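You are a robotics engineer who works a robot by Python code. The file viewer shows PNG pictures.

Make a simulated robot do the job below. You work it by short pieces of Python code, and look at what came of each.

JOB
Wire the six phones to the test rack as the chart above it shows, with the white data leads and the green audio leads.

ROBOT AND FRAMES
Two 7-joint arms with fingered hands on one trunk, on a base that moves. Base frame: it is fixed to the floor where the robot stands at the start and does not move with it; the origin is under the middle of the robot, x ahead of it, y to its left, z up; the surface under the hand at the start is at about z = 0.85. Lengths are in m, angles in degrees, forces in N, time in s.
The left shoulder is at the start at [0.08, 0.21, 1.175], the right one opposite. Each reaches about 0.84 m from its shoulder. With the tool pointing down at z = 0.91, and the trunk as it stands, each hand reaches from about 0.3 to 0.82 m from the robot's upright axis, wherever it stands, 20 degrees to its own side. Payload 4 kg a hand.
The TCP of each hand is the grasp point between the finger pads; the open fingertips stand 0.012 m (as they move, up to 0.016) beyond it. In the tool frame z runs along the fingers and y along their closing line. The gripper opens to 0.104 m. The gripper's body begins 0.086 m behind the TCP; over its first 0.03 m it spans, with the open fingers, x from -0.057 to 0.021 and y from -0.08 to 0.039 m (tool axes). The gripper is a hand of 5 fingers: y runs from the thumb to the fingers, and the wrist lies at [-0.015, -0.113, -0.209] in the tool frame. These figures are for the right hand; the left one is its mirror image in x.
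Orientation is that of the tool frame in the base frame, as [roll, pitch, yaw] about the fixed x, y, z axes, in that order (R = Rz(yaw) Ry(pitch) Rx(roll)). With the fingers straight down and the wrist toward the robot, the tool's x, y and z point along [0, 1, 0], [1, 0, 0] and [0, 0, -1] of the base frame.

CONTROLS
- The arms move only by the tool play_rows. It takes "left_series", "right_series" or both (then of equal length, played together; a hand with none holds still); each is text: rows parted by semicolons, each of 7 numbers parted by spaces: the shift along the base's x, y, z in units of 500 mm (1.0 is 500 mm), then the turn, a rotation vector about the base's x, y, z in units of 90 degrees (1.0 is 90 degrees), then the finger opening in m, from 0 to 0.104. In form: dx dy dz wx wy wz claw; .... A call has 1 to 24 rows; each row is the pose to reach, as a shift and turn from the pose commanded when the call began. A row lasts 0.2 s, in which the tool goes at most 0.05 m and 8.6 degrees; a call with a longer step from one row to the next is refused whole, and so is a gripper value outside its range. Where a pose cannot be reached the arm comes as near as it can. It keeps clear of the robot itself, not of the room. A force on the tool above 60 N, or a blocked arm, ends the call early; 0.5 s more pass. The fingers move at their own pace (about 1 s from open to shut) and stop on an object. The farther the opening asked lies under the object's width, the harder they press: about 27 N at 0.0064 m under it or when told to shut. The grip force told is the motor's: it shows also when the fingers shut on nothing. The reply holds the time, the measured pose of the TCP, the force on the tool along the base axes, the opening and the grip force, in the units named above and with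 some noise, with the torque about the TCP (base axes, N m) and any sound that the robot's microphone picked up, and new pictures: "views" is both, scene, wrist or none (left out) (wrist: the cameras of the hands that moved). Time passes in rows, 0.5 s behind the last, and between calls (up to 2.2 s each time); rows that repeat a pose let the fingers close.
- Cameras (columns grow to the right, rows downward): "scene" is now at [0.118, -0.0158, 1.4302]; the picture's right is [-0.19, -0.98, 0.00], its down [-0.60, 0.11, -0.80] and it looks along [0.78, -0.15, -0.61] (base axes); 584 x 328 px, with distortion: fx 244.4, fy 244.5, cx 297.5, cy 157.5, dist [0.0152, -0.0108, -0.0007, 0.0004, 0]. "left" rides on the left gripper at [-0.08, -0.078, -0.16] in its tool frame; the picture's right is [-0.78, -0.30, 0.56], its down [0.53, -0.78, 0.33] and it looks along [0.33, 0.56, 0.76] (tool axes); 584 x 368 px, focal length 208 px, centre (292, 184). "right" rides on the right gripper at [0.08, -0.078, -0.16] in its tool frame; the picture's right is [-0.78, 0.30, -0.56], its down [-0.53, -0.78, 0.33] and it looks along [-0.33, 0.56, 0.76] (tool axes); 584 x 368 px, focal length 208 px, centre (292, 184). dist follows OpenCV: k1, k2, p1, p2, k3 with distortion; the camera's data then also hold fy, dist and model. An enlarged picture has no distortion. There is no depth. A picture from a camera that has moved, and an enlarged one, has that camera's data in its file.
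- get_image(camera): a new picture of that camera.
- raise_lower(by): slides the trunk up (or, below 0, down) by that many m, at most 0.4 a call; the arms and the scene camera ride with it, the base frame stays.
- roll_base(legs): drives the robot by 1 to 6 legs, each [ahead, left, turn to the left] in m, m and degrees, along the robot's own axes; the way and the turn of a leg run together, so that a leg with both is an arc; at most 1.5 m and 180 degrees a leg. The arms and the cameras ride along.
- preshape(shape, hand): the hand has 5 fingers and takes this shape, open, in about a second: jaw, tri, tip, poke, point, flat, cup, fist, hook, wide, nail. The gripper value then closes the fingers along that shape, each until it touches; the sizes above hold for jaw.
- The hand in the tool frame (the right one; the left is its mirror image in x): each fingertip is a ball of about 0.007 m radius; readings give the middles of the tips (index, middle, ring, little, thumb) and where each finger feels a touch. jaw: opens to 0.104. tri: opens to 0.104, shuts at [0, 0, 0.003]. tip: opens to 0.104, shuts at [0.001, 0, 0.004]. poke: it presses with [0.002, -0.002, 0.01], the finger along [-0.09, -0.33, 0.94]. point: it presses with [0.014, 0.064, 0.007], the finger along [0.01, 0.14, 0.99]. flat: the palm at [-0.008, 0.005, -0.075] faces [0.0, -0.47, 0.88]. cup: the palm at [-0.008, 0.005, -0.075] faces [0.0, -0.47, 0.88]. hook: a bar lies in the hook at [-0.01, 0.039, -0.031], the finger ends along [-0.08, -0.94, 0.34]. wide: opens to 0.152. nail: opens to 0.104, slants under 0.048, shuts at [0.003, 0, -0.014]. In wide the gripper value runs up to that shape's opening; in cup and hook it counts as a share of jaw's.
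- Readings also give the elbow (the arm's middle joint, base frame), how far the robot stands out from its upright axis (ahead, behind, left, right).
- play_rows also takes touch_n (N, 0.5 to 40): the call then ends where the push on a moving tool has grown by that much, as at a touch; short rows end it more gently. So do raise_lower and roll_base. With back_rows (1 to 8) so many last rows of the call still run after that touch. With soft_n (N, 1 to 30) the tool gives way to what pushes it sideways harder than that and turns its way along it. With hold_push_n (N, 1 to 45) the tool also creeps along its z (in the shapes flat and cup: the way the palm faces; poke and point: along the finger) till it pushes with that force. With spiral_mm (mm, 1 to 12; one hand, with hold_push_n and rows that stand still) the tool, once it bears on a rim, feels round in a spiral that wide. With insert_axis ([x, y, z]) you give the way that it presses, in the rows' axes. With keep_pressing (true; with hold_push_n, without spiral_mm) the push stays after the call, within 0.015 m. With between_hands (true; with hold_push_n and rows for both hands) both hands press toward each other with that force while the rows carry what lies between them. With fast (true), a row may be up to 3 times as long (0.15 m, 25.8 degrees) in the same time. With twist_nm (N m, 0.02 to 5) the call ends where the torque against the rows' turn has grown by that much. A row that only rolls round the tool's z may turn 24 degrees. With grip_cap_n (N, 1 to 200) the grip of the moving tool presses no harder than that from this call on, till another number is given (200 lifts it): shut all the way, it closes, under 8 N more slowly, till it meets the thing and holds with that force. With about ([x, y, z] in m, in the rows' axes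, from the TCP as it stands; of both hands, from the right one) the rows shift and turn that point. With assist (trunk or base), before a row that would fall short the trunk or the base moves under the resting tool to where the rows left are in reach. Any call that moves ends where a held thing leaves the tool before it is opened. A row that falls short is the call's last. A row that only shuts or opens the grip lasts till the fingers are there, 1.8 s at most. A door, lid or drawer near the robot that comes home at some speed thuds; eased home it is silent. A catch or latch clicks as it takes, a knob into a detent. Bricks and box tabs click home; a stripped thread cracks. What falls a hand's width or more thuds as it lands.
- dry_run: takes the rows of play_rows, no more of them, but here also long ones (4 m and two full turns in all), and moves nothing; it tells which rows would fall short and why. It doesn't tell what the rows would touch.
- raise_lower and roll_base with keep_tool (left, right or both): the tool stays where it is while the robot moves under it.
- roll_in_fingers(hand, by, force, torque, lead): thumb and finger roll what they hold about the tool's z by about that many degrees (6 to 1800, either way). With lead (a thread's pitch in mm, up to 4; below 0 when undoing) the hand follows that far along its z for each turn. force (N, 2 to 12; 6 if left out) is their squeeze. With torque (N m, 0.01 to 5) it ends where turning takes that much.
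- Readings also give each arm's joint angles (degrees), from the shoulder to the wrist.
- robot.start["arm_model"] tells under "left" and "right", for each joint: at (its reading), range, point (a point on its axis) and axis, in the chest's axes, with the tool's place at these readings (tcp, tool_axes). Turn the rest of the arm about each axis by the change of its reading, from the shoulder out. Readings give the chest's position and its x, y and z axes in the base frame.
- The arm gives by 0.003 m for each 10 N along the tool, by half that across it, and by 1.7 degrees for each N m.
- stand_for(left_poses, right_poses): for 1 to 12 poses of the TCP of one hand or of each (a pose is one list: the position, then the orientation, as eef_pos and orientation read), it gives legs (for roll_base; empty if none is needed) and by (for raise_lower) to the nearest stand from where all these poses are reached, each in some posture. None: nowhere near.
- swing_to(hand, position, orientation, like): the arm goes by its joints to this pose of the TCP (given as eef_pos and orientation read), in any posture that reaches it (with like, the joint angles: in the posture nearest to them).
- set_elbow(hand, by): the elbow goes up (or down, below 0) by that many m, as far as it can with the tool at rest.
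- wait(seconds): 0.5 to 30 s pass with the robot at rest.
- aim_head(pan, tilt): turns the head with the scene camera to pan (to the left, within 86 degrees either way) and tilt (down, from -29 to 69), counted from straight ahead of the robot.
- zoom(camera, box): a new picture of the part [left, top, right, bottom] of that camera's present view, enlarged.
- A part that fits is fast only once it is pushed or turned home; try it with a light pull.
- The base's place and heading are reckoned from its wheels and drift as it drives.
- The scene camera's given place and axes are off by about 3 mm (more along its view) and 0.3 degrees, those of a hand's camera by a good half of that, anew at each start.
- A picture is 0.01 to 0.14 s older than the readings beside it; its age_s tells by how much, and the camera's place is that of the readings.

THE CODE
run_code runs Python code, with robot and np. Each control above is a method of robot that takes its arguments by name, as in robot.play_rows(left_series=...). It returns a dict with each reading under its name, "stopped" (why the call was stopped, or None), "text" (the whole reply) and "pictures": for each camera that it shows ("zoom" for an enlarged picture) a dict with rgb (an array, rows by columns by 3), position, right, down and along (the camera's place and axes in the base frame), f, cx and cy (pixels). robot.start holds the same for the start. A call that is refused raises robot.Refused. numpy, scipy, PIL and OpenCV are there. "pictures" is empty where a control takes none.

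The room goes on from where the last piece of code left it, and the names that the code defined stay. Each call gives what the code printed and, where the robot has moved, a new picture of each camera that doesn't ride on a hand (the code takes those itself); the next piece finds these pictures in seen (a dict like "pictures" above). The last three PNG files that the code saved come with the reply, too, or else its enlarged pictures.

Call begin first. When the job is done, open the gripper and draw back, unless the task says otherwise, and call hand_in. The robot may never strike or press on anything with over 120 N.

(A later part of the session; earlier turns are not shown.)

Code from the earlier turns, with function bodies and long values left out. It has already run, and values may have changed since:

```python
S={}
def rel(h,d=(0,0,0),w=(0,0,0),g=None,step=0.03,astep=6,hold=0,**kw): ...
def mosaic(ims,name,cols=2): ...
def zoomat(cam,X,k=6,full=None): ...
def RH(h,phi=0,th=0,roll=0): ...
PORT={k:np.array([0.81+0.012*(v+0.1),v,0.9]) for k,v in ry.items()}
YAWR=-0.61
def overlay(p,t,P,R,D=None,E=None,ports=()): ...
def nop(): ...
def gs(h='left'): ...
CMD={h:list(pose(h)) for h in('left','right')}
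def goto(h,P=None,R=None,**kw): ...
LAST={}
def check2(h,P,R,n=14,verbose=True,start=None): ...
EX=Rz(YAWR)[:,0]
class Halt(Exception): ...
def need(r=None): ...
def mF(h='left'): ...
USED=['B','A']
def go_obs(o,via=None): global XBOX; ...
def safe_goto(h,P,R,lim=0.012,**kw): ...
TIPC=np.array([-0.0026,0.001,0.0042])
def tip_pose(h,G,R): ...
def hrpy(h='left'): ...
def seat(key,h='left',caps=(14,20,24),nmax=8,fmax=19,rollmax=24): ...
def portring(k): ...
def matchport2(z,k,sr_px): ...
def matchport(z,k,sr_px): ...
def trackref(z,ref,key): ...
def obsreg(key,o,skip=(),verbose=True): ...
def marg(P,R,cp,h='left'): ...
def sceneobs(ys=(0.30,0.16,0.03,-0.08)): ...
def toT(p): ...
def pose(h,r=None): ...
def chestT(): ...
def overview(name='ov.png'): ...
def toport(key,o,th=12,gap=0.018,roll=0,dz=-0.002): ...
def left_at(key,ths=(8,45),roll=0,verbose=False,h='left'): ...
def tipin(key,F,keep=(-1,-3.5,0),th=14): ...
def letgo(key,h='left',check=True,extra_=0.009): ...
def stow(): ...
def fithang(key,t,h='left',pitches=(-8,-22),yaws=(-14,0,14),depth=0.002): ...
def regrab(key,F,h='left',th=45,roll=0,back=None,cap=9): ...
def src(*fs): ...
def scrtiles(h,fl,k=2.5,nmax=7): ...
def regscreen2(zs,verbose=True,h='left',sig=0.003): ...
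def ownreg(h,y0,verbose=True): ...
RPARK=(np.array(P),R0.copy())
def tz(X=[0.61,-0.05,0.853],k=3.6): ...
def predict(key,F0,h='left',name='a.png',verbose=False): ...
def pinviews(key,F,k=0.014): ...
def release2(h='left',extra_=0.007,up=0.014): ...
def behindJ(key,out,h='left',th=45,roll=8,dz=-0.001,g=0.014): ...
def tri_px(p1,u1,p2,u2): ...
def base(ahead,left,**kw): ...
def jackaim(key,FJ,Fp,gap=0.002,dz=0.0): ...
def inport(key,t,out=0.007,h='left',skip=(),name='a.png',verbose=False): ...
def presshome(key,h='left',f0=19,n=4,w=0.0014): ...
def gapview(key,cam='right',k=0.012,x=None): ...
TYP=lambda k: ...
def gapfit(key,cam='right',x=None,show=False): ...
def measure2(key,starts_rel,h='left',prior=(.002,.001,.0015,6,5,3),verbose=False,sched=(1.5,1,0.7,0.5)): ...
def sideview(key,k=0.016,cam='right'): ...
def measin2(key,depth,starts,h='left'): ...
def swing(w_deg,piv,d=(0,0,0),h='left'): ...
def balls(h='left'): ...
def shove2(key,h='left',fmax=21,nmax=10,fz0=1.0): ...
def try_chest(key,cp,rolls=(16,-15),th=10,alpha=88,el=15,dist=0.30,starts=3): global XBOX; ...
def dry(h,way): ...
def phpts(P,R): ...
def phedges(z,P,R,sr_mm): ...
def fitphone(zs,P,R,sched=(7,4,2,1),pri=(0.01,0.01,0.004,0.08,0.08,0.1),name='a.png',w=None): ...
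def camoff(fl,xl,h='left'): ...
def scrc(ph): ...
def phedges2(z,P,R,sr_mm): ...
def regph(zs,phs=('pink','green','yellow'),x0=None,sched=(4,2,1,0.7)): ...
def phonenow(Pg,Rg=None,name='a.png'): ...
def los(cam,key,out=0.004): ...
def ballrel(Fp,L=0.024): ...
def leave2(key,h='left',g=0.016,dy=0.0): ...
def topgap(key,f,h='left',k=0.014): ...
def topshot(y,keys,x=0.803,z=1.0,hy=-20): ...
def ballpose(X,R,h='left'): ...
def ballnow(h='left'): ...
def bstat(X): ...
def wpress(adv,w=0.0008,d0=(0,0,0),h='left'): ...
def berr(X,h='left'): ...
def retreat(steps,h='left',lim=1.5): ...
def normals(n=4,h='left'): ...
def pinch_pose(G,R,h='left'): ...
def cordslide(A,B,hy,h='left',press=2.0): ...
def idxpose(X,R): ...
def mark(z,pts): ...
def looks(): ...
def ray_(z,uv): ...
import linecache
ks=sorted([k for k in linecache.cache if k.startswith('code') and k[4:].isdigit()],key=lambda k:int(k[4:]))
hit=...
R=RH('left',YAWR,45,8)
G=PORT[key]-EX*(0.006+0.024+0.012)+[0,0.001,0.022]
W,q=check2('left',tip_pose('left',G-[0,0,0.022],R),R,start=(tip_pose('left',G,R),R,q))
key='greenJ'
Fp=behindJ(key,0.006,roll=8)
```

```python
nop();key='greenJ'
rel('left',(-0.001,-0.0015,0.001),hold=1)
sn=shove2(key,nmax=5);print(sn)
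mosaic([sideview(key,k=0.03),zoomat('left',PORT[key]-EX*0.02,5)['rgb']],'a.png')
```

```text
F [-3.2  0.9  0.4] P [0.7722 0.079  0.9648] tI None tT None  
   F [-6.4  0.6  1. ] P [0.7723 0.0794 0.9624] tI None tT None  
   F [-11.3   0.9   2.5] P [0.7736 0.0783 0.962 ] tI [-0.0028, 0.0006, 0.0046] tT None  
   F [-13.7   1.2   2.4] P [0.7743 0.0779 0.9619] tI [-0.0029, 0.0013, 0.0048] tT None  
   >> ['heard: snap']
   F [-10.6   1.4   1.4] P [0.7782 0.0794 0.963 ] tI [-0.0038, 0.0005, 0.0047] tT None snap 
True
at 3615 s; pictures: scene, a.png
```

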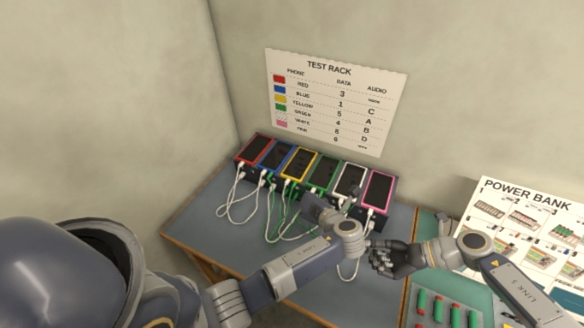

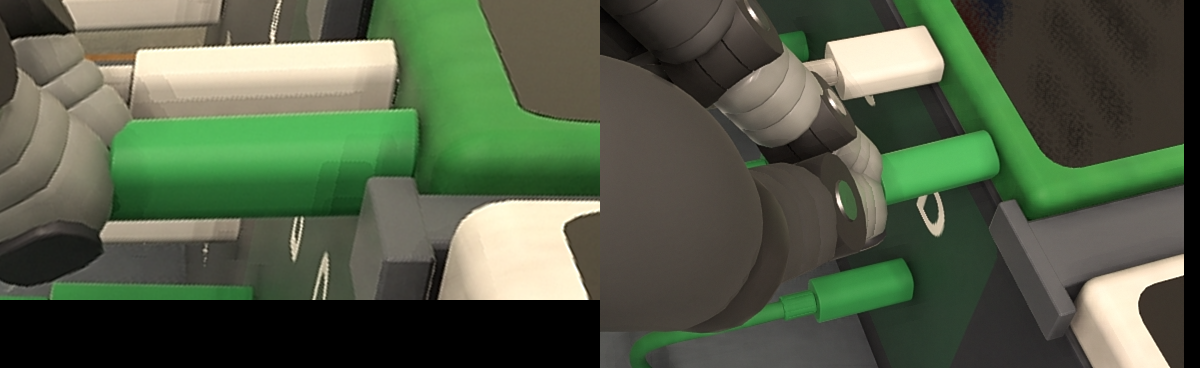

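```python
nop();key='greenJ'
presshome(key,f0=16,n=1,w=0.0008)
f=max(-mF('left')@EX,0);rel('left',-EX*max(0.0005,(f-1)*0.00055),step=0.003,hold=2);gs()
rel('left',g=0.020,hold=3);CMD['left']=list(pose('left'));gs()
rel('left',(-0.004,0,0.002),step=0.002,touch_n=1.5);rel('left',hold=3);gs()
mosaic([sideview(key,k=0.03),zoomat('left',PORT[key]-EX*0.03,4)['rgb'],zoomat('right',PORT[key]+[-0.06,0.0,-0.01],3.5)],'a.png')
```

```text
F [-14.5   0.6   2.3] x 0.7786  
 P [0.7776 0.079  0.9639] F [-1.8  0.   1.5] w 0.0 g 12.4 I [-0.0021, 0.0022, 0.0042] T [0.0013, -0.0039, 0.0021] touch [None, None, None, None, None]
 P [0.7773 0.0791 0.9636] F [-0.4  0.1  0.4] w 0.0214 g 0.0 I [-0.0002, 0.0171, 0.0043] T [-0.0002, -0.0179, 0.003] touch [None, None, None, None, None]
 P [0.7738 0.0778 0.9655] F [-0.2  0.  -0.1] w 0.0214 g 0.1 I [-0.0002, 0.0171, 0.0043] T [-0.0002, -0.0179, 0.003] touch [None, None, None, None, None]
at 3621 s; pictures: scene, a.png
```

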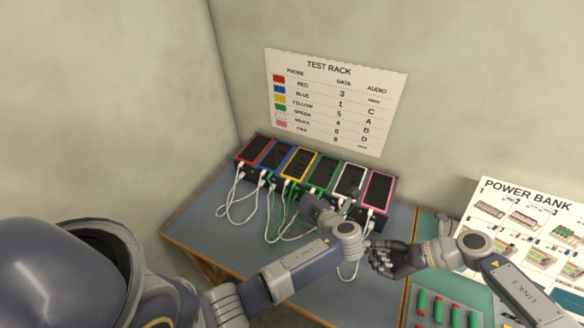

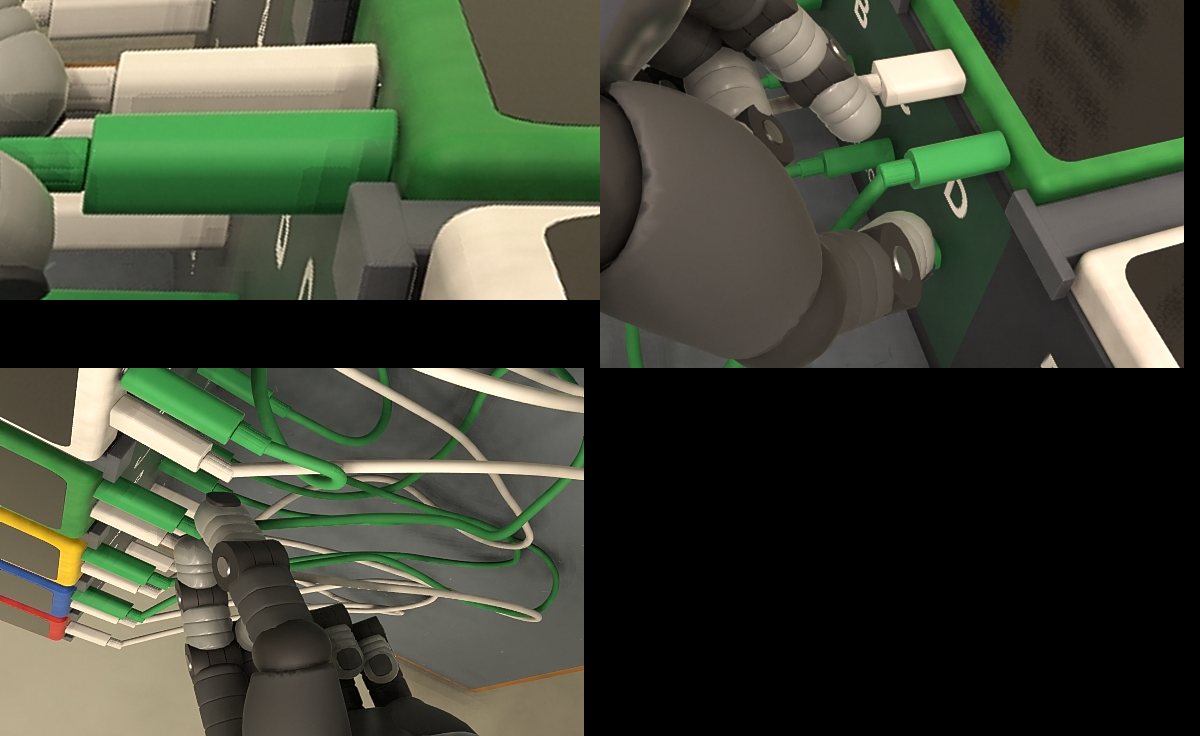

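```python
nop();key='greenJ'
ok=retreat([(-0.001,0,0.005),(-0.001,0,0.007)])
ims=[zoomat('left',PORT[key]-EX*0.03,3)['rgb'],zoomat('right',PORT[key]+[-0.06,0.0,-0.0],3.5)]
if ok: ok=retreat([(-0.003,0,0.012)])
mosaic(ims+[zoomat('left',PORT[key]-EX*0.03,3)['rgb'],zoomat('right',PORT[key]+[-0.06,0.0,0.0],3.5)],'a.png')
```

```text
[0.7736 0.0786 0.97  ] F [ 0.2 -0.1  0.1] []
   [0.7732 0.0777 0.9772] F [ 0.3 -0.1 -0. ] []
   [0.7689 0.0782 0.9887] F [-0.1 -0.  -0.3] []
at 3627 s; pictures: scene, a.png
```

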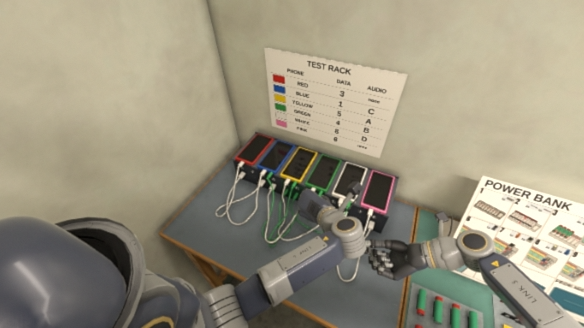

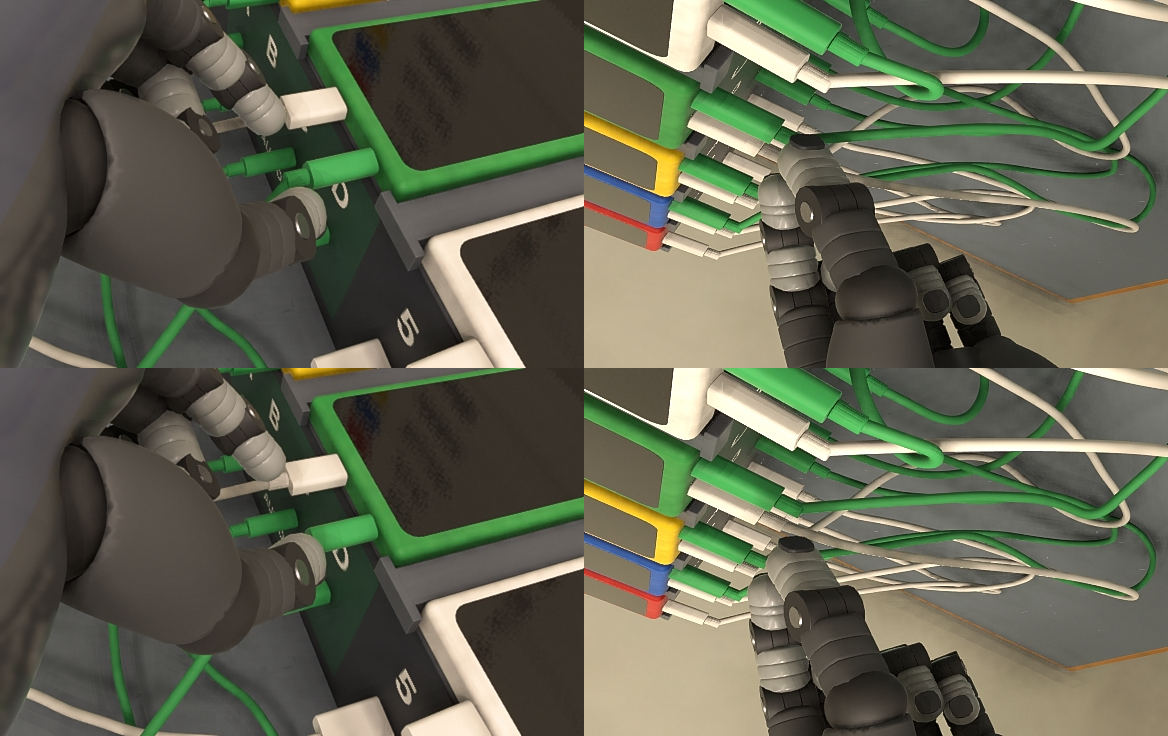

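```python
nop()
ok=retreat([(-0.005,0,0.025)])
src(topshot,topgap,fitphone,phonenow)
hit=[k for k in ks if 'topshot(' in ''.join(linecache.cache[k][2])]
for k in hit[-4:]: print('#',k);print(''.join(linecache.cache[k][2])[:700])
print({k:PORT[k].round(3).tolist() for k in USED},len(USED))
```

```text
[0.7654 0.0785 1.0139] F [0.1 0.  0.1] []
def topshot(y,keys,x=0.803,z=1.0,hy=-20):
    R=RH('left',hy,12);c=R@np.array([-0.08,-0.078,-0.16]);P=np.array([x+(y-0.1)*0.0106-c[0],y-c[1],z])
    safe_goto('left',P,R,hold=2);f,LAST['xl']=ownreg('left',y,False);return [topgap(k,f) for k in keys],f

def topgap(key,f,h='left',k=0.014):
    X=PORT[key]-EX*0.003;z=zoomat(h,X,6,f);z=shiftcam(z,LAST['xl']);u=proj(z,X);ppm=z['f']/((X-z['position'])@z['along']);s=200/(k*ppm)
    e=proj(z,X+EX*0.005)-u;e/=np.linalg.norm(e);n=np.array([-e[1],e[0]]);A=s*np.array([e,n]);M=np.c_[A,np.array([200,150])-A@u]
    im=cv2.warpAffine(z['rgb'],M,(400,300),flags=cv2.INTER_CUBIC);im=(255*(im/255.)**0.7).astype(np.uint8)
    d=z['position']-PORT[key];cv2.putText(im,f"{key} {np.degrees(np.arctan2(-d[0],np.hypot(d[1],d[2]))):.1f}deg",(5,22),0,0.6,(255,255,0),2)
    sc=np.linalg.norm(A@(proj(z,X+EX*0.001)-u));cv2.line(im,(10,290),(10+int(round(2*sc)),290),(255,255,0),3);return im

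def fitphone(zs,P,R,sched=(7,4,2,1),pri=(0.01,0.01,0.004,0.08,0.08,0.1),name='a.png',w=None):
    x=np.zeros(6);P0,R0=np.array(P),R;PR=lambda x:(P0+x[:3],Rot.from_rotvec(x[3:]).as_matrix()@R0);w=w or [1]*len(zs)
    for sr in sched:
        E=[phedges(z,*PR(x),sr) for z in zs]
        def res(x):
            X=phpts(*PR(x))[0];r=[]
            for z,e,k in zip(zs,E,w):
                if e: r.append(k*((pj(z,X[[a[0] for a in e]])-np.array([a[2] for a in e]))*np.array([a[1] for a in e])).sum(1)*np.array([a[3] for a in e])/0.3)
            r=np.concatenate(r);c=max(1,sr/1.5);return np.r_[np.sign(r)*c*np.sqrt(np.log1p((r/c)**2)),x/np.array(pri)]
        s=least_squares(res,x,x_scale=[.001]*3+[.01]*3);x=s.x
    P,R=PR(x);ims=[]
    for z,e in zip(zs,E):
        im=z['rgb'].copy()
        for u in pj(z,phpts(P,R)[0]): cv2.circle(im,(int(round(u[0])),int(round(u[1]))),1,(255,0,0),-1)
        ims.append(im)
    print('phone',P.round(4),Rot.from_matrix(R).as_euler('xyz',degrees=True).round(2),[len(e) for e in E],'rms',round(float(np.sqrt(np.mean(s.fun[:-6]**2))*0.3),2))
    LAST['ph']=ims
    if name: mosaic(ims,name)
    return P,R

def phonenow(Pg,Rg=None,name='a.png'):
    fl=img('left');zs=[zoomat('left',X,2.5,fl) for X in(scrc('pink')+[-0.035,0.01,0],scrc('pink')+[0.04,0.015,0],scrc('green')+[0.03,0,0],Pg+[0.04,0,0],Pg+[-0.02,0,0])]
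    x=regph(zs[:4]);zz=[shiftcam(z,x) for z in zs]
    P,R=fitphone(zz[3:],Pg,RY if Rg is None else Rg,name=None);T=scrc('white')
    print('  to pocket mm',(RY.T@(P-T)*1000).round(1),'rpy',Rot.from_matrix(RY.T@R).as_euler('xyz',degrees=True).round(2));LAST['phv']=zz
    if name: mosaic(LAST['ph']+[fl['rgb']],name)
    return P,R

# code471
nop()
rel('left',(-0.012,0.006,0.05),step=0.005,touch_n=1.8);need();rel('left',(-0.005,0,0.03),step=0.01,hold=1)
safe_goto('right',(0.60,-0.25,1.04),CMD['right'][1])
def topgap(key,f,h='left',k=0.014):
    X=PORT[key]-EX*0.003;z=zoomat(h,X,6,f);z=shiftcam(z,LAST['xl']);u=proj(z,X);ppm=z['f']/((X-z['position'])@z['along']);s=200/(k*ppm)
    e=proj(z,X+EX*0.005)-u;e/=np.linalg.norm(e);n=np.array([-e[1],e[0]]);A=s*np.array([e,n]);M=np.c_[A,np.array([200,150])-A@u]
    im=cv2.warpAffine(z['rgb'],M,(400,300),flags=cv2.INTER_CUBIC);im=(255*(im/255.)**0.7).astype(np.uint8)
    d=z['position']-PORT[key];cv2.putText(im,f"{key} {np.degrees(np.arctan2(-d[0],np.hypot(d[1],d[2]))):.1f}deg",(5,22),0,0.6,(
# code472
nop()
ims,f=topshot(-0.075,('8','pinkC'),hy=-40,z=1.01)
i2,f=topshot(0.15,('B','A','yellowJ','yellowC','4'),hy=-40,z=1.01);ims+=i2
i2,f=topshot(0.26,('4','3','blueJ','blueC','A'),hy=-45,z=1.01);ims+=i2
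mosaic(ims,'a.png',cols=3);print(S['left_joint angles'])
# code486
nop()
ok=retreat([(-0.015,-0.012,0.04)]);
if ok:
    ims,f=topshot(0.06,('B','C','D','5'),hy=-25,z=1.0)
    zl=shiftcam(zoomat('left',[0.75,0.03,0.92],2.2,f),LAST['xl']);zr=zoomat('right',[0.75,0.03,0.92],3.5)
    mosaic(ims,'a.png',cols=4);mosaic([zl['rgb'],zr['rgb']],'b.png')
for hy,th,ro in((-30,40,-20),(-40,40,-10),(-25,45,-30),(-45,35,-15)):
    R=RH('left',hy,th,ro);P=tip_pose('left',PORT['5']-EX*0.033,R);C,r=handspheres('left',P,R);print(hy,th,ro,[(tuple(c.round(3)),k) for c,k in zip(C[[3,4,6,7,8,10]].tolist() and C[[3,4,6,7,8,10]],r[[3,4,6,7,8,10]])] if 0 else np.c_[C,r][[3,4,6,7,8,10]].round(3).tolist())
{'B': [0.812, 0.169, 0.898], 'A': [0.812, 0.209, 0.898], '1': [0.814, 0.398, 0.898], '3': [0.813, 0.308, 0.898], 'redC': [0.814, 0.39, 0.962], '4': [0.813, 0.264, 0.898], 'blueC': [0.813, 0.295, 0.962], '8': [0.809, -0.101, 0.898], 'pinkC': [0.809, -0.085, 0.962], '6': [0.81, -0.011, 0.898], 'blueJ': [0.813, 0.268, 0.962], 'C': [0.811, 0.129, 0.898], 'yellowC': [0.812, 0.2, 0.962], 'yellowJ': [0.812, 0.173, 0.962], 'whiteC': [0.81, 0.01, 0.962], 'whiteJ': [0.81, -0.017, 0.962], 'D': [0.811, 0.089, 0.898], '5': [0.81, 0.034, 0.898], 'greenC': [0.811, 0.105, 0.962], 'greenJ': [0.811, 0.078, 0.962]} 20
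at 3630 s; pictures: scene
```

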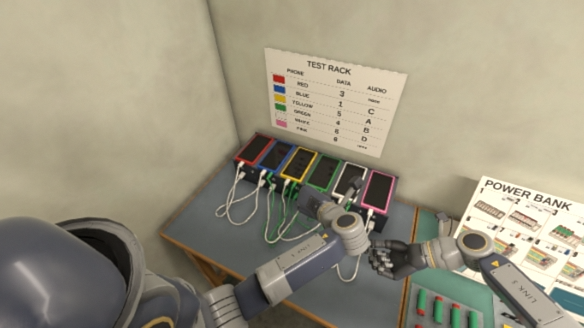

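```python
nop()
safe_goto('right',CMD['right'][0]+[-0.03,-0.03,0.015],CMD['right'][1])
safe_goto('right',[0.56,-0.29,1.08],RPARK[1])
goto('left',CMD['left'][0]+[-0.02,0.03,0.01],RH('left',-20,20,0));need()
ims,f=topshot(0.065,('greenC','greenJ','D','5','C','B'),hy=-25,z=1.015)
i2,f=topshot(-0.045,('6','whiteC','whiteJ','8','pinkC','5'),hy=-40,z=1.015);ims+=i2
mosaic(ims,'a.png',cols=3)
```

```text
regscreen [-2.1  0.6 -0.7  0.4  0.3  1.6] [109, 69] [160, 67, 34] 0.14
at 3637 s; pictures: scene, a.png
```

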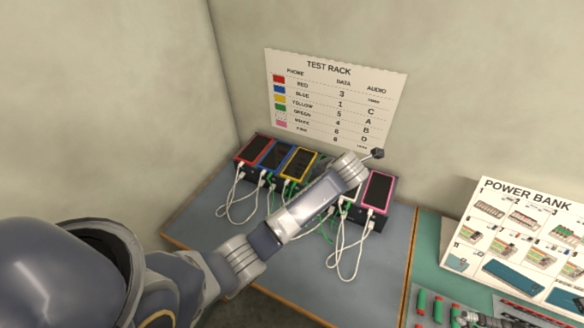

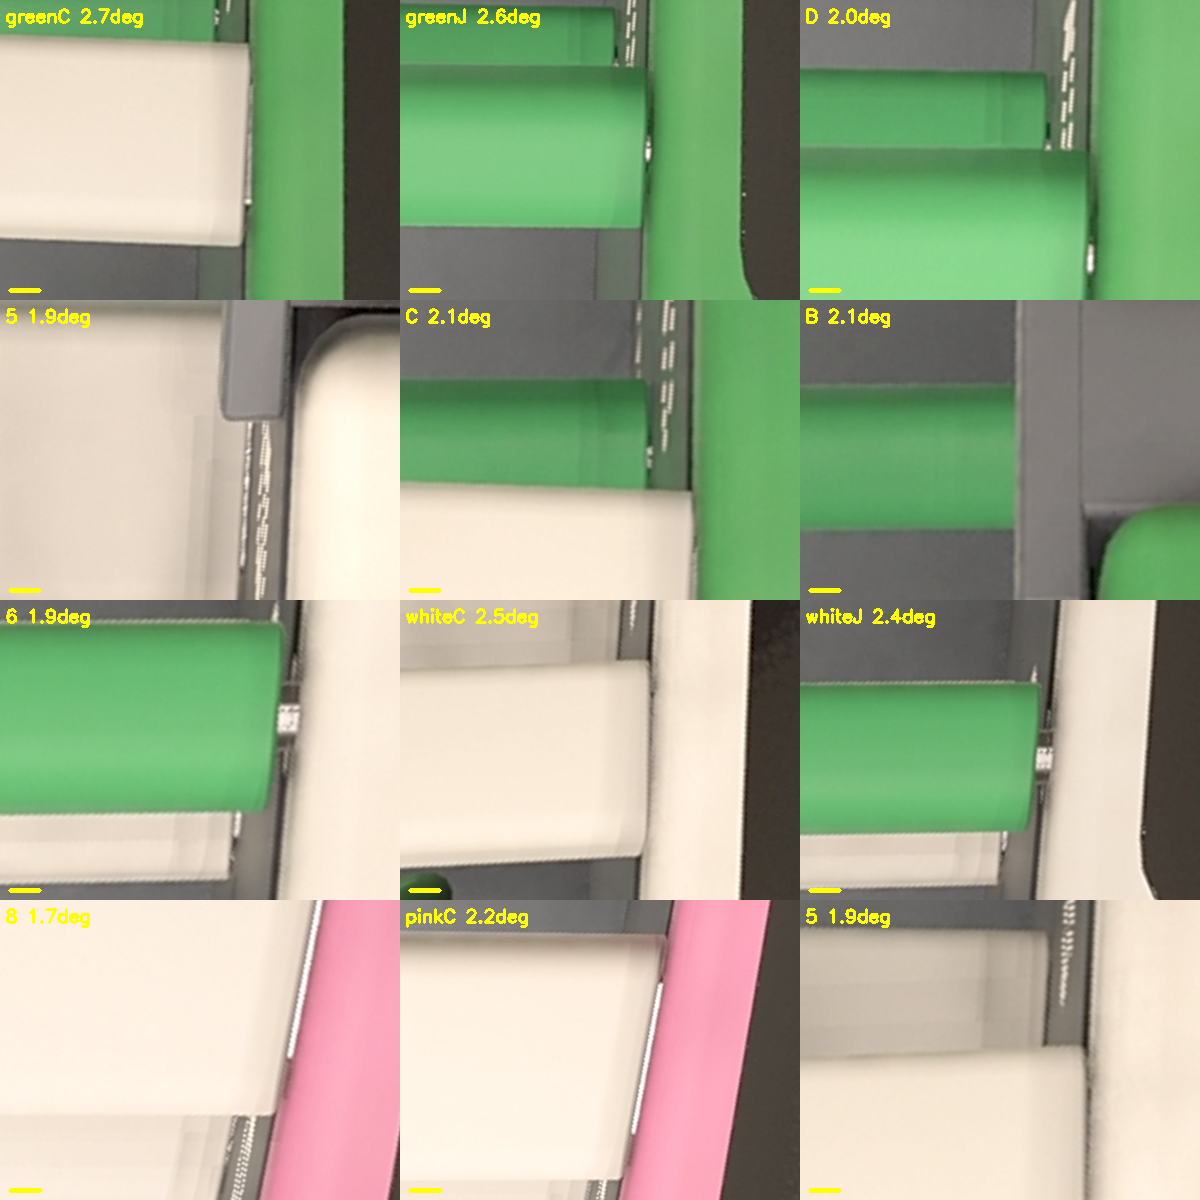

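```python
nop()
ims=[]
for y,keys,hy in((0.135,('B','A','yellowJ','yellowC'),-40),(0.235,('4','A','blueJ','blueC'),-45),(0.345,('3','1','redC','4'),-55)):
    try:
        i2,f=topshot(y,keys,hy=hy,z=1.015);ims+=i2
    except Halt as e: print(y,e)
mosaic(ims,'a.png',cols=3)
```

```text
regscreen [-1.7  0.3 -1.4  1.9  1.6 -3. ] [84, 77] [132, 57, 21] 0.15
regscreen [-1.9  0.3 -1.8 -1.8  1.1  3.9] [90, 72] [132, 123, 49] 0.15
at 3643 s; pictures: scene, a.png
```

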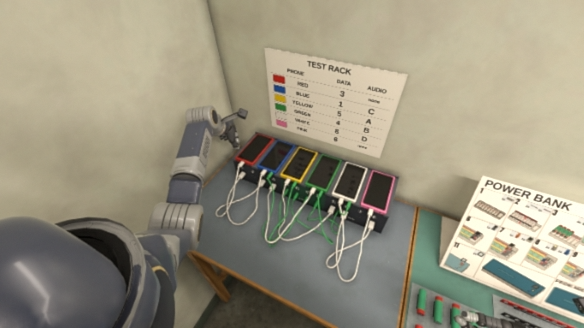

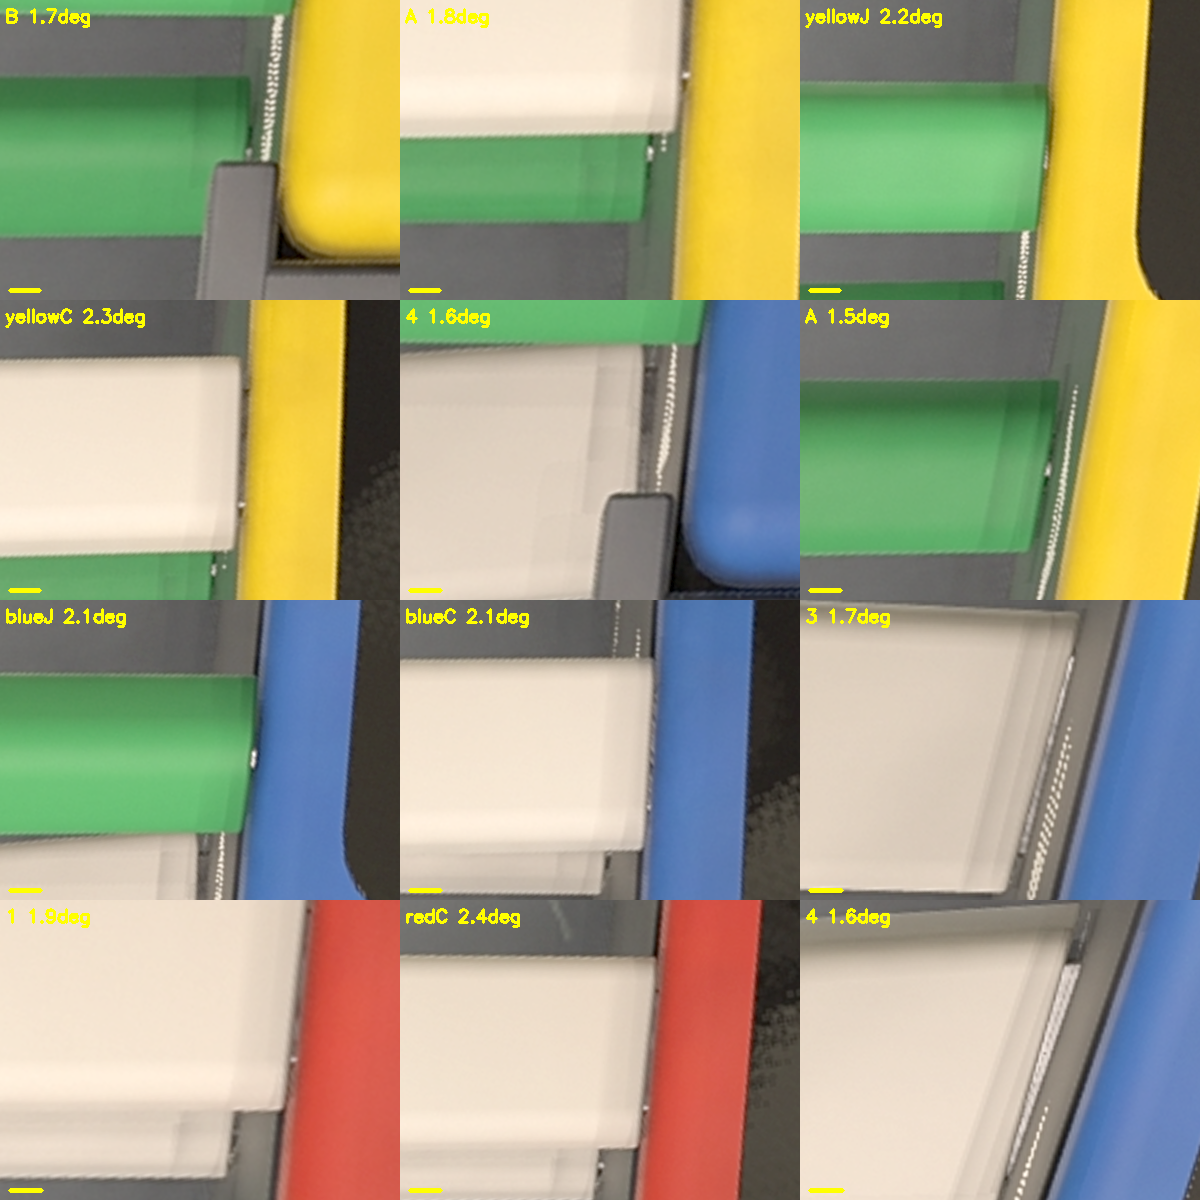

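```python
nop()
safe_goto('left',[0.70,0.30,1.03],RH('left',-35,15,0))
safe_goto('left',[0.62,0.18,1.03],RH('left',-20,20,0))
base(0,-0.09)
print(pose('left')[0],pose('right')[0],S['left_joint angles'])
key='whiteJ'
oW=try_chest(key,chestT()[0],rolls=(8,),th=45,starts=4,dist=0.30,el=22)
los(oW['cam'],key)
```

```text
base None [0.1445, -0.2417, -18.2] [ 0.2188 -0.1876  1.3721]
[0.6219 0.0856 1.031 ] [ 0.5575 -0.3821  1.0807] [29.8, -9.5, -30.8, 122.3, -33.2, -82.5, 71.3]
[ 0.2188 -0.1876  1.3721] [(np.float64(0.0), 26)] cost 3.7 a 83 e 24 D 0.37 uv [391. 102.] cl 0.035 sl 0.040 m 34 cam [ 0.755 -0.353  1.111] P [ 0.857 -0.188  1.138] q [  34.   37.  -73.   82. -130.   17.   13.]
[('8', 101, -16), ('pinkC', 30, -14), ('whiteJ', 0, -4)]
at 3648 s; pictures: scene
```

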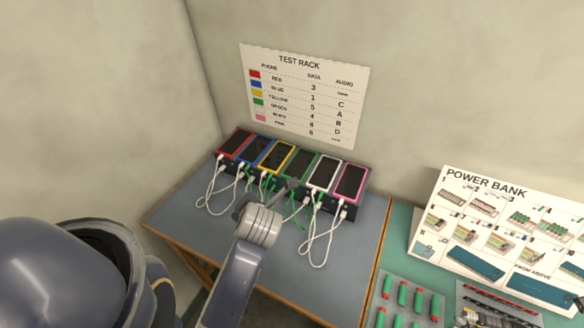

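```python
nop();key='whiteJ'
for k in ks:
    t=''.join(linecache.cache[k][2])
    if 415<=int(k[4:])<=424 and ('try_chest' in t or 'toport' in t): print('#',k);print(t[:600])
for el,dist in((30,0.27),(20,0.24),(35,0.30)):
    o=try_chest(key,chestT()[0],rolls=(8,),th=45,starts=5,dist=dist,el=el,alpha=85)
    globals()['oW%d'%el]=o
```

```text
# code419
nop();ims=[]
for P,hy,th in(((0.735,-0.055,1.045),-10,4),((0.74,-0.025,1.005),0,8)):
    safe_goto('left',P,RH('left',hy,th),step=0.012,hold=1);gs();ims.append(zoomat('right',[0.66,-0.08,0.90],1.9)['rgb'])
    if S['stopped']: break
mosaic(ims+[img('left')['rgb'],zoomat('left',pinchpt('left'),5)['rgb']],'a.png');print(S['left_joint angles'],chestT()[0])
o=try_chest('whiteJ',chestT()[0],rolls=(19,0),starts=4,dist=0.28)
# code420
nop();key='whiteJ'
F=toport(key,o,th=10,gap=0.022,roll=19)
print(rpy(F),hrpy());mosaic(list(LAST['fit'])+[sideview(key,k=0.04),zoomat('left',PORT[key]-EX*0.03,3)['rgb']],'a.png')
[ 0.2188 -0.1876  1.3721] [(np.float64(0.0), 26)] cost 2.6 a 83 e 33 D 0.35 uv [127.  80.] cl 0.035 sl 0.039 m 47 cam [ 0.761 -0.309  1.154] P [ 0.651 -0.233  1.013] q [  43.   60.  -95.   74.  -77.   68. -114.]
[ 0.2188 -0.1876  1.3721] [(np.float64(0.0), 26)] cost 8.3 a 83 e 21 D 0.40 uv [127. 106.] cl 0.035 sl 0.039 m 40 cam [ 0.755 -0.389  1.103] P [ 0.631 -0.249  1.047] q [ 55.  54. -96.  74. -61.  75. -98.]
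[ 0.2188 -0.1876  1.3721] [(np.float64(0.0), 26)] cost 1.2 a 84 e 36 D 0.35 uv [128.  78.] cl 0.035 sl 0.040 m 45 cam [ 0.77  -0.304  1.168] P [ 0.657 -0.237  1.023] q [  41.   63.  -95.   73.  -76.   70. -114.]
at 3648 s; pictures: none, as the robot has not moved
```

```python
nop();key='whiteJ'
go_obs(oW35)
R=RH('left',YAWR,45,8);G=PORT[key]-EX*(0.001+0.024+0.012)+[0,0.001,0.045]
safe_goto('left',tip_pose('left',G+[-0.03,0.02,0.02],R),RH('left',-5,35,4))
safe_goto('left',tip_pose('left',G,R),R,hold=1);print(S['left_joint angles'])
mosaic([zoomat('left',PORT[key]-EX*0.035,3)['rgb'],zoomat('right',PORT[key]+[-0.045,0.0,-0.005],5)],'a.png')
```

```text
[6.2, 18.6, -46.0, 81.5, -48.4, -91.1, 138.4]
at 3653 s; pictures: scene, a.png
```

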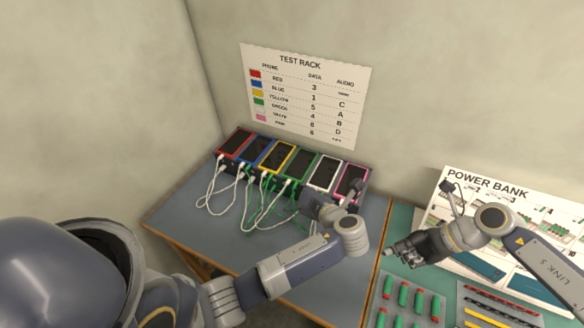

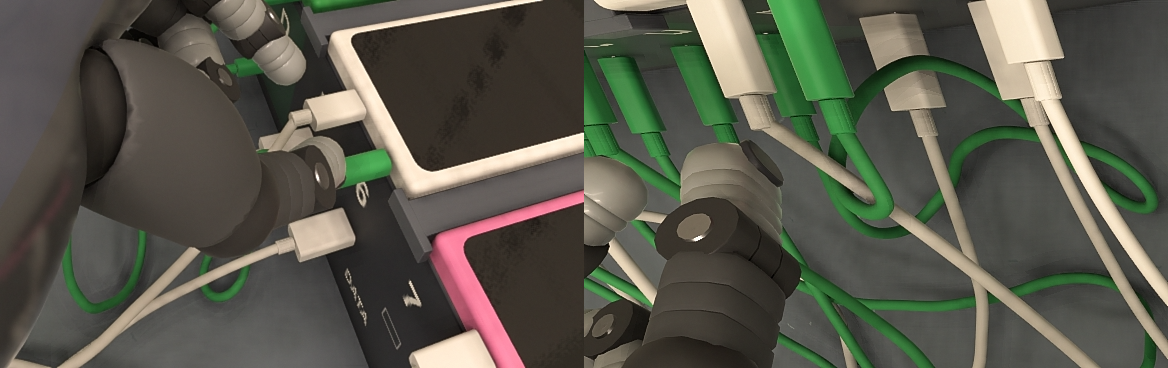

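```python
nop();key='whiteJ'
rel('left',g=0.011,grip_cap_n=4)
R=RH('left',YAWR,36,6);G=PORT[key]-EX*(0.001+0.024+0.012)+[0,0.001,0.024]
goto('left',tip_pose('left',G,R),R,step=0.008,hold=1,touch_n=2);need()
Fp=inport(key,'J',0.001,name=None);ballrel(Fp);print(Fp['score'])
mosaic([overlay(p,'J',Fp['P'],Fp['R'],Fp['D'],e) for p,e in zip(Fp['views'],Fp['E'])]+[zoomat('left',PORT[key]-EX*0.035,3)['rgb'],zoomat('right',PORT[key]+[-0.045,0.0,-0.005],4)],'a.png')
```

```text
registration failed 1
reg [-0.9 -0.6 -1.2 -1.5  1.2  0.5] 7:0.02 pinkJ:0.03 7:0.03
  inport whiteJ: face-port mm [-0.48 -0.48 -1.08] rpy [2.6 0.  0.5] n [77, 63] [110, 110, 109] off [-1.3  2.1 -4. ]
index [-15.   18.4  19.1] thumb [-16.5  -8.3  14.9]
110.77935362333055
at 3655 s; pictures: scene, a.png
```

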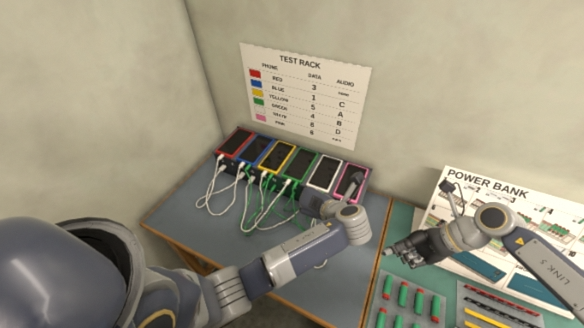

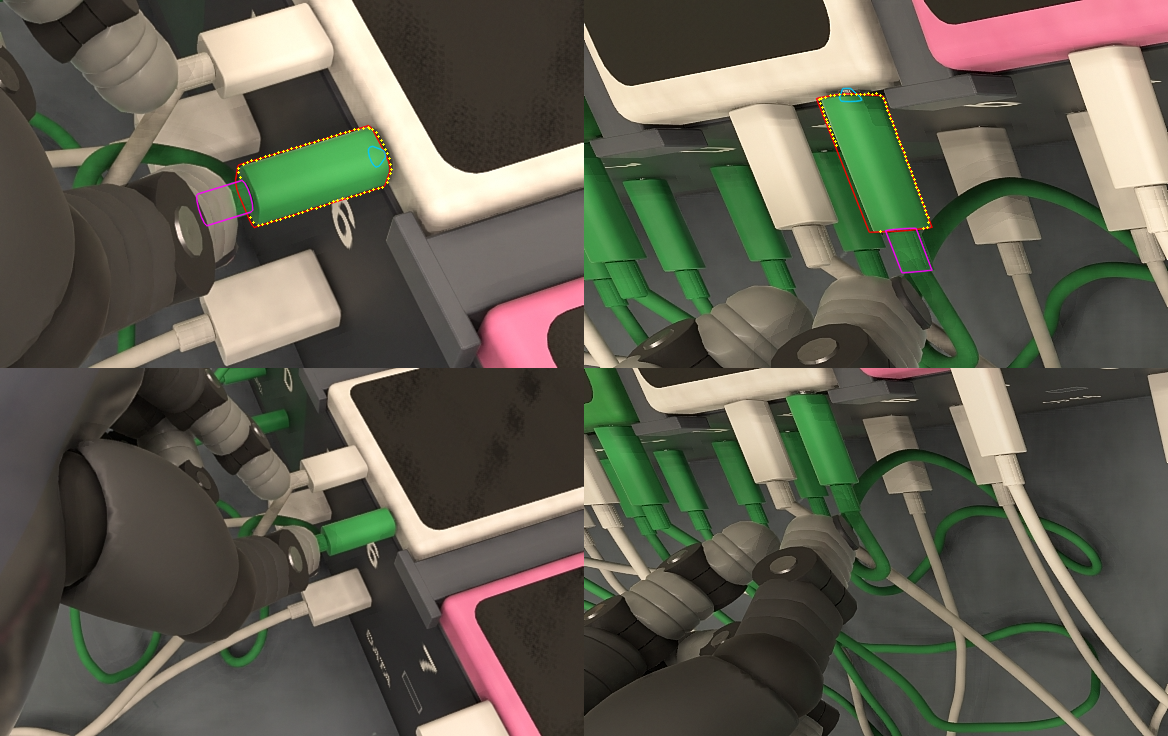

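```python
nop();key='whiteJ'
rel('left',(0.005,-0.0055,-0.005),step=0.004)
rel('left',(0.0015,0,-0.012),step=0.003,touch_n=1.5);rel('left',hold=3);gs();ballrel(Fp)
mosaic([zoomat('left',PORT[key]-EX*0.03,5)['rgb'],zoomat('right',PORT[key]+[-0.035,0.0,-0.005],6)],'a.png')
```

```text
P [ 0.7733 -0.02    0.9697] F [ 0.1  0.2 -0. ] w 0.0096 g 0.0 I [-0.0013, 0.0126, 0.0038] T [0.0004, -0.0144, 0.0043] touch [None, None, None, None, None]
index [-9.9 11.9  3.8] thumb [-11.3 -14.8  -0.4]
at 3658 s; pictures: scene, a.png
```

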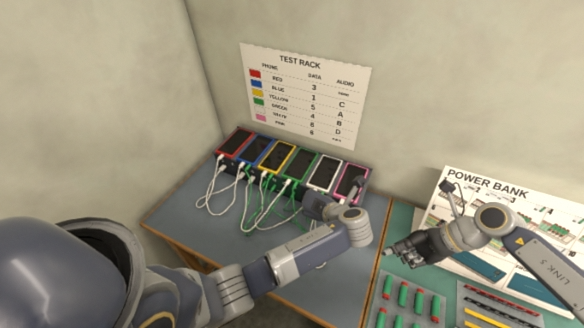

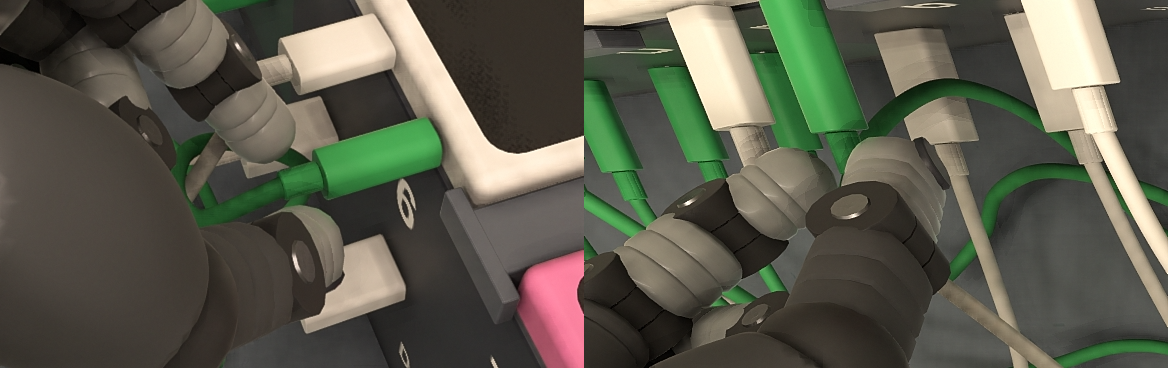

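```python
nop();key='whiteJ'
rel('left',(0.002,0.0007,-0.002),step=0.002,hold=1)
rel('left',g=0,hold=3,grip_cap_n=12);gs()
Fq=inport(key,'J',0.001,name=None);Fq['off']=Fq['off']+CMD['left'][0]-pose('left')[0];ballrel(Fq)
mosaic([overlay(p,'J',Fq['P'],Fq['R'],Fq['D'],e) for p,e in zip(Fq['views'],Fq['E'])]+[sideview(key)],'a.png')
```

```text
P [ 0.7755 -0.02    0.9673] F [-0.7  0.2  0.2] w 0.0001 g 5.4 I [-0.0008, 0.0083, 0.0039] T [-0.0006, -0.0047, 0.0034] touch [[-0.0063, 0.0057, 0.0077], None, None, None, None]
registration failed 0
reg [-0.8 -0.3 -2.1 -1.6  0.7  0. ] 7:0.04 pinkJ:0.03
  inport whiteJ: face-port mm [-0.22  0.36 -1.65] rpy [-13.3  -0.9  -0.8] n [66, 62] [92, 91, 91] off [-2.2  0.6 -3.7]
index [-8.   3.6  3.3] thumb [-8.6 -9.3  2.2]
at 3661 s; pictures: scene, a.png
```

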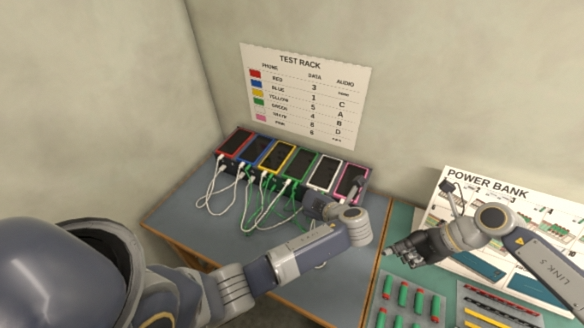

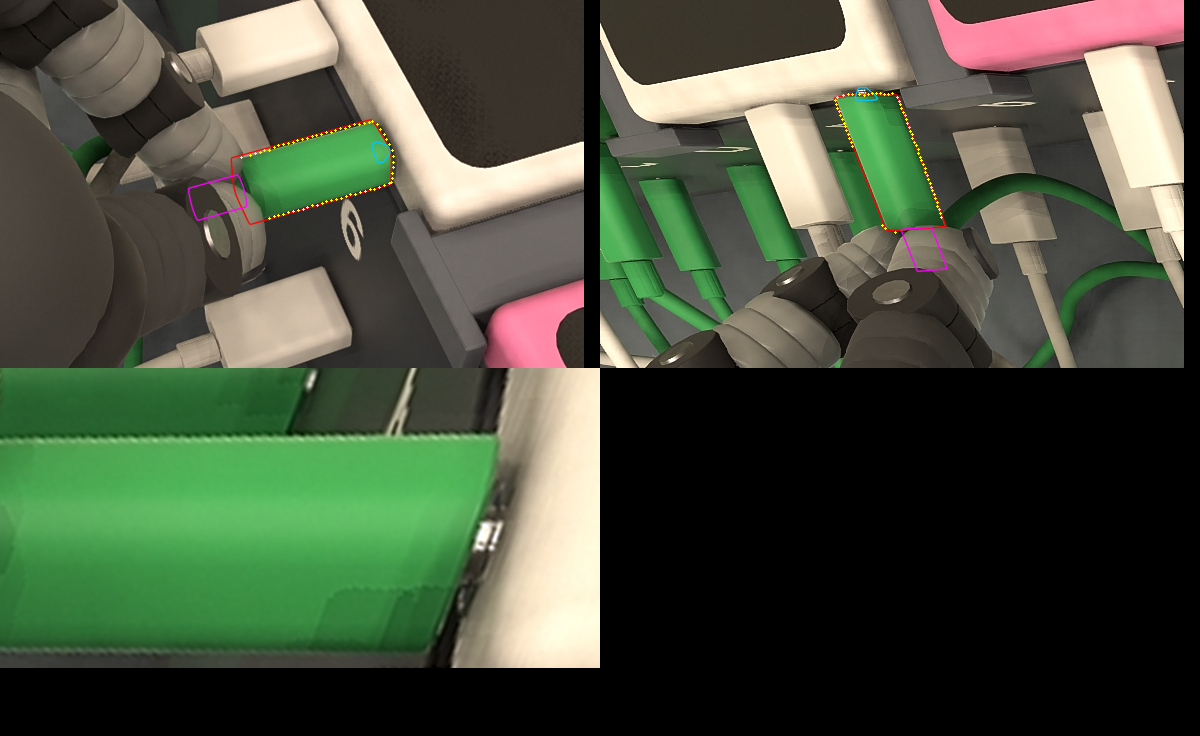

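```python
nop();key='whiteJ'
rel('left',(-0.0005,-0.001,0),hold=1)
sn=shove2(key,nmax=3);ims=[sideview(key)]
mosaic(ims+[zoomat('left',PORT[key]-EX*0.025,5)['rgb']],'a.png')
```

```text
F [-3.5  0.8  0.3] P [ 0.776  -0.0208  0.9663] tI [-0.004, 0.004, 0.0055] tT None  
   F [-14.8   3.6   0.2] P [ 0.7741 -0.0167  0.9646] tI [-0.0093, 0.0044, 0.0085] tT None  
   F [-19.2   3.3   1.7] P [ 0.7743 -0.0164  0.9644] tI [-0.0094, 0.0038, 0.0069] tT None
at 3665 s; pictures: scene, a.png
```

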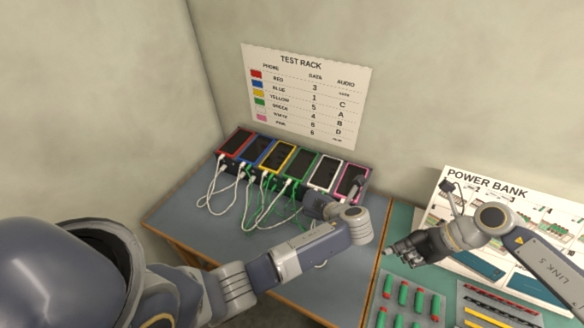

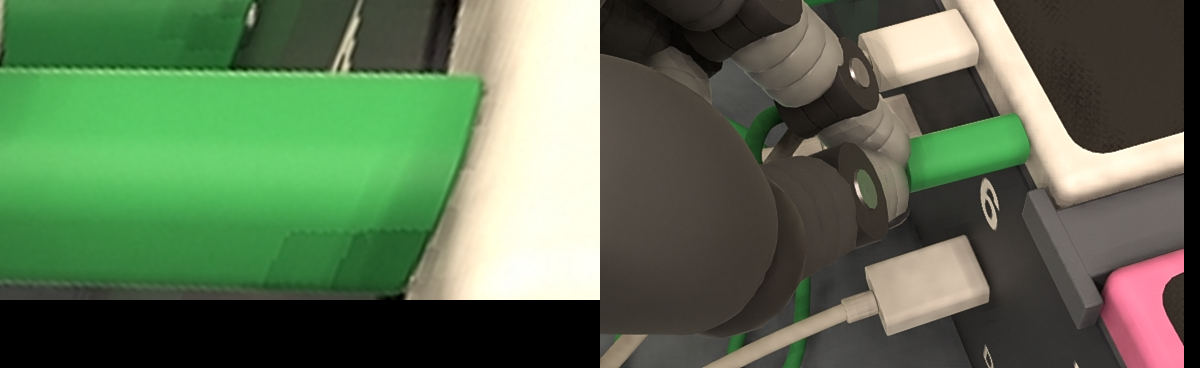

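```python
nop();key='whiteJ'
print(CMD['left'][0]-pose('left')[0])
rel('left',-EX*0.005,step=0.002,hold=2);gs()
f=max(-mF('left')@EX,0);rel('left',-EX*max(0.001,f*0.0005),step=0.002,hold=2);gs()
rel('left',(-0.001,-0.001,0),g=0.014,hold=3);CMD['left']=list(pose('left'));gs()
mosaic([sideview(key),zoomat('left',PORT[key]-EX*0.035,4)['rgb'],zoomat('right',PORT[key]+[-0.045,0.0,-0.005],5)],'a.png')
```

```text
[ 0.01   -0.0059  0.0035]
 P [ 0.7739 -0.0169  0.9646] F [-10.1   3.5   0.1] w 0.0001 g 12.3 I [-0.0069, 0.0037, 0.0039] T [-0.0031, -0.001, 0.0029] touch [[-0.0097, 0.0043, 0.0072], None, None, None, None]
 P [ 0.7734 -0.0197  0.9661] F [-2.4  3.  -0. ] w 0.0001 g 12.6 I [-0.0075, 0.0047, 0.0041] T [-0.0027, -0.0011, 0.0022] touch [[-0.0117, 0.0044, 0.008], None, None, None, None]
 P [ 0.7734 -0.0216  0.9661] F [0.5 0.5 0.4] w 0.0146 g 0.0 I [-0.0005, 0.0148, 0.0039] T [0.0005, -0.0147, 0.0028] touch [None, None, None, None, None]
at 3669 s; pictures: scene, a.png
```

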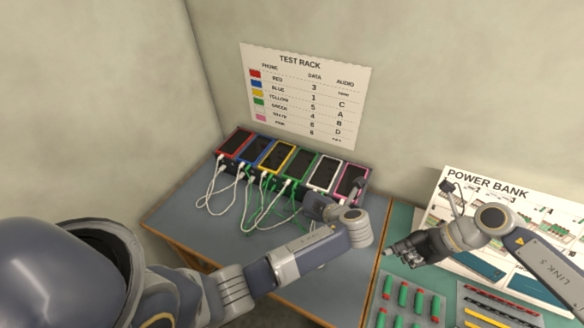

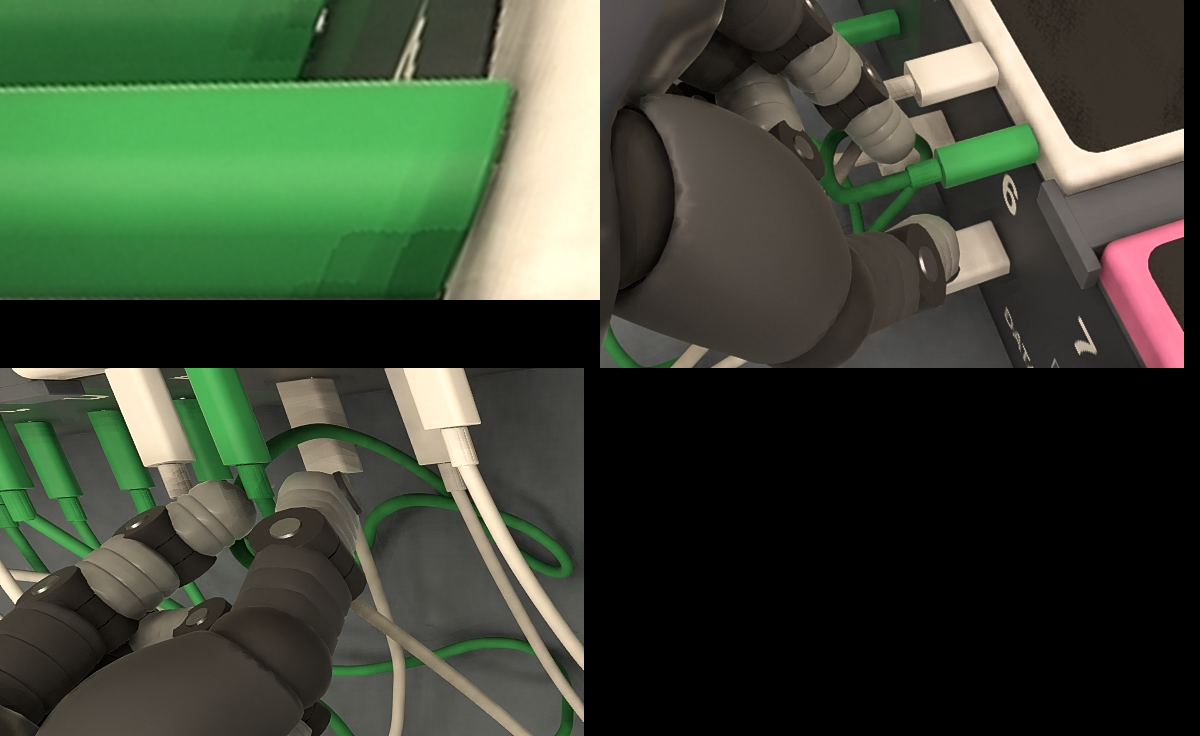

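```python
nop();key='whiteJ'
ok=retreat([(-0.001,0,0.005),(-0.001,0,0.007)])
ims=[zoomat('left',PORT[key]-EX*0.03,3)['rgb'],zoomat('right',PORT[key]+[-0.05,0.0,-0.0],4)]
if ok: ok=retreat([(-0.002,0,0.012)])
mosaic(ims+[zoomat('left',PORT[key]-EX*0.03,3)['rgb'],zoomat('right',PORT[key]+[-0.05,0.0,0.0],4)],'a.png')
```

```text
[ 0.7715 -0.0225  0.9713] F [ 0.1 -0.3  0.2] []
   [ 0.7698 -0.0219  0.9779] F [-0.  -0.  -0.1] []
   [ 0.7689 -0.0218  0.9893] F [-0.  -0.5  0. ] []
at 3675 s; pictures: scene, a.png
```

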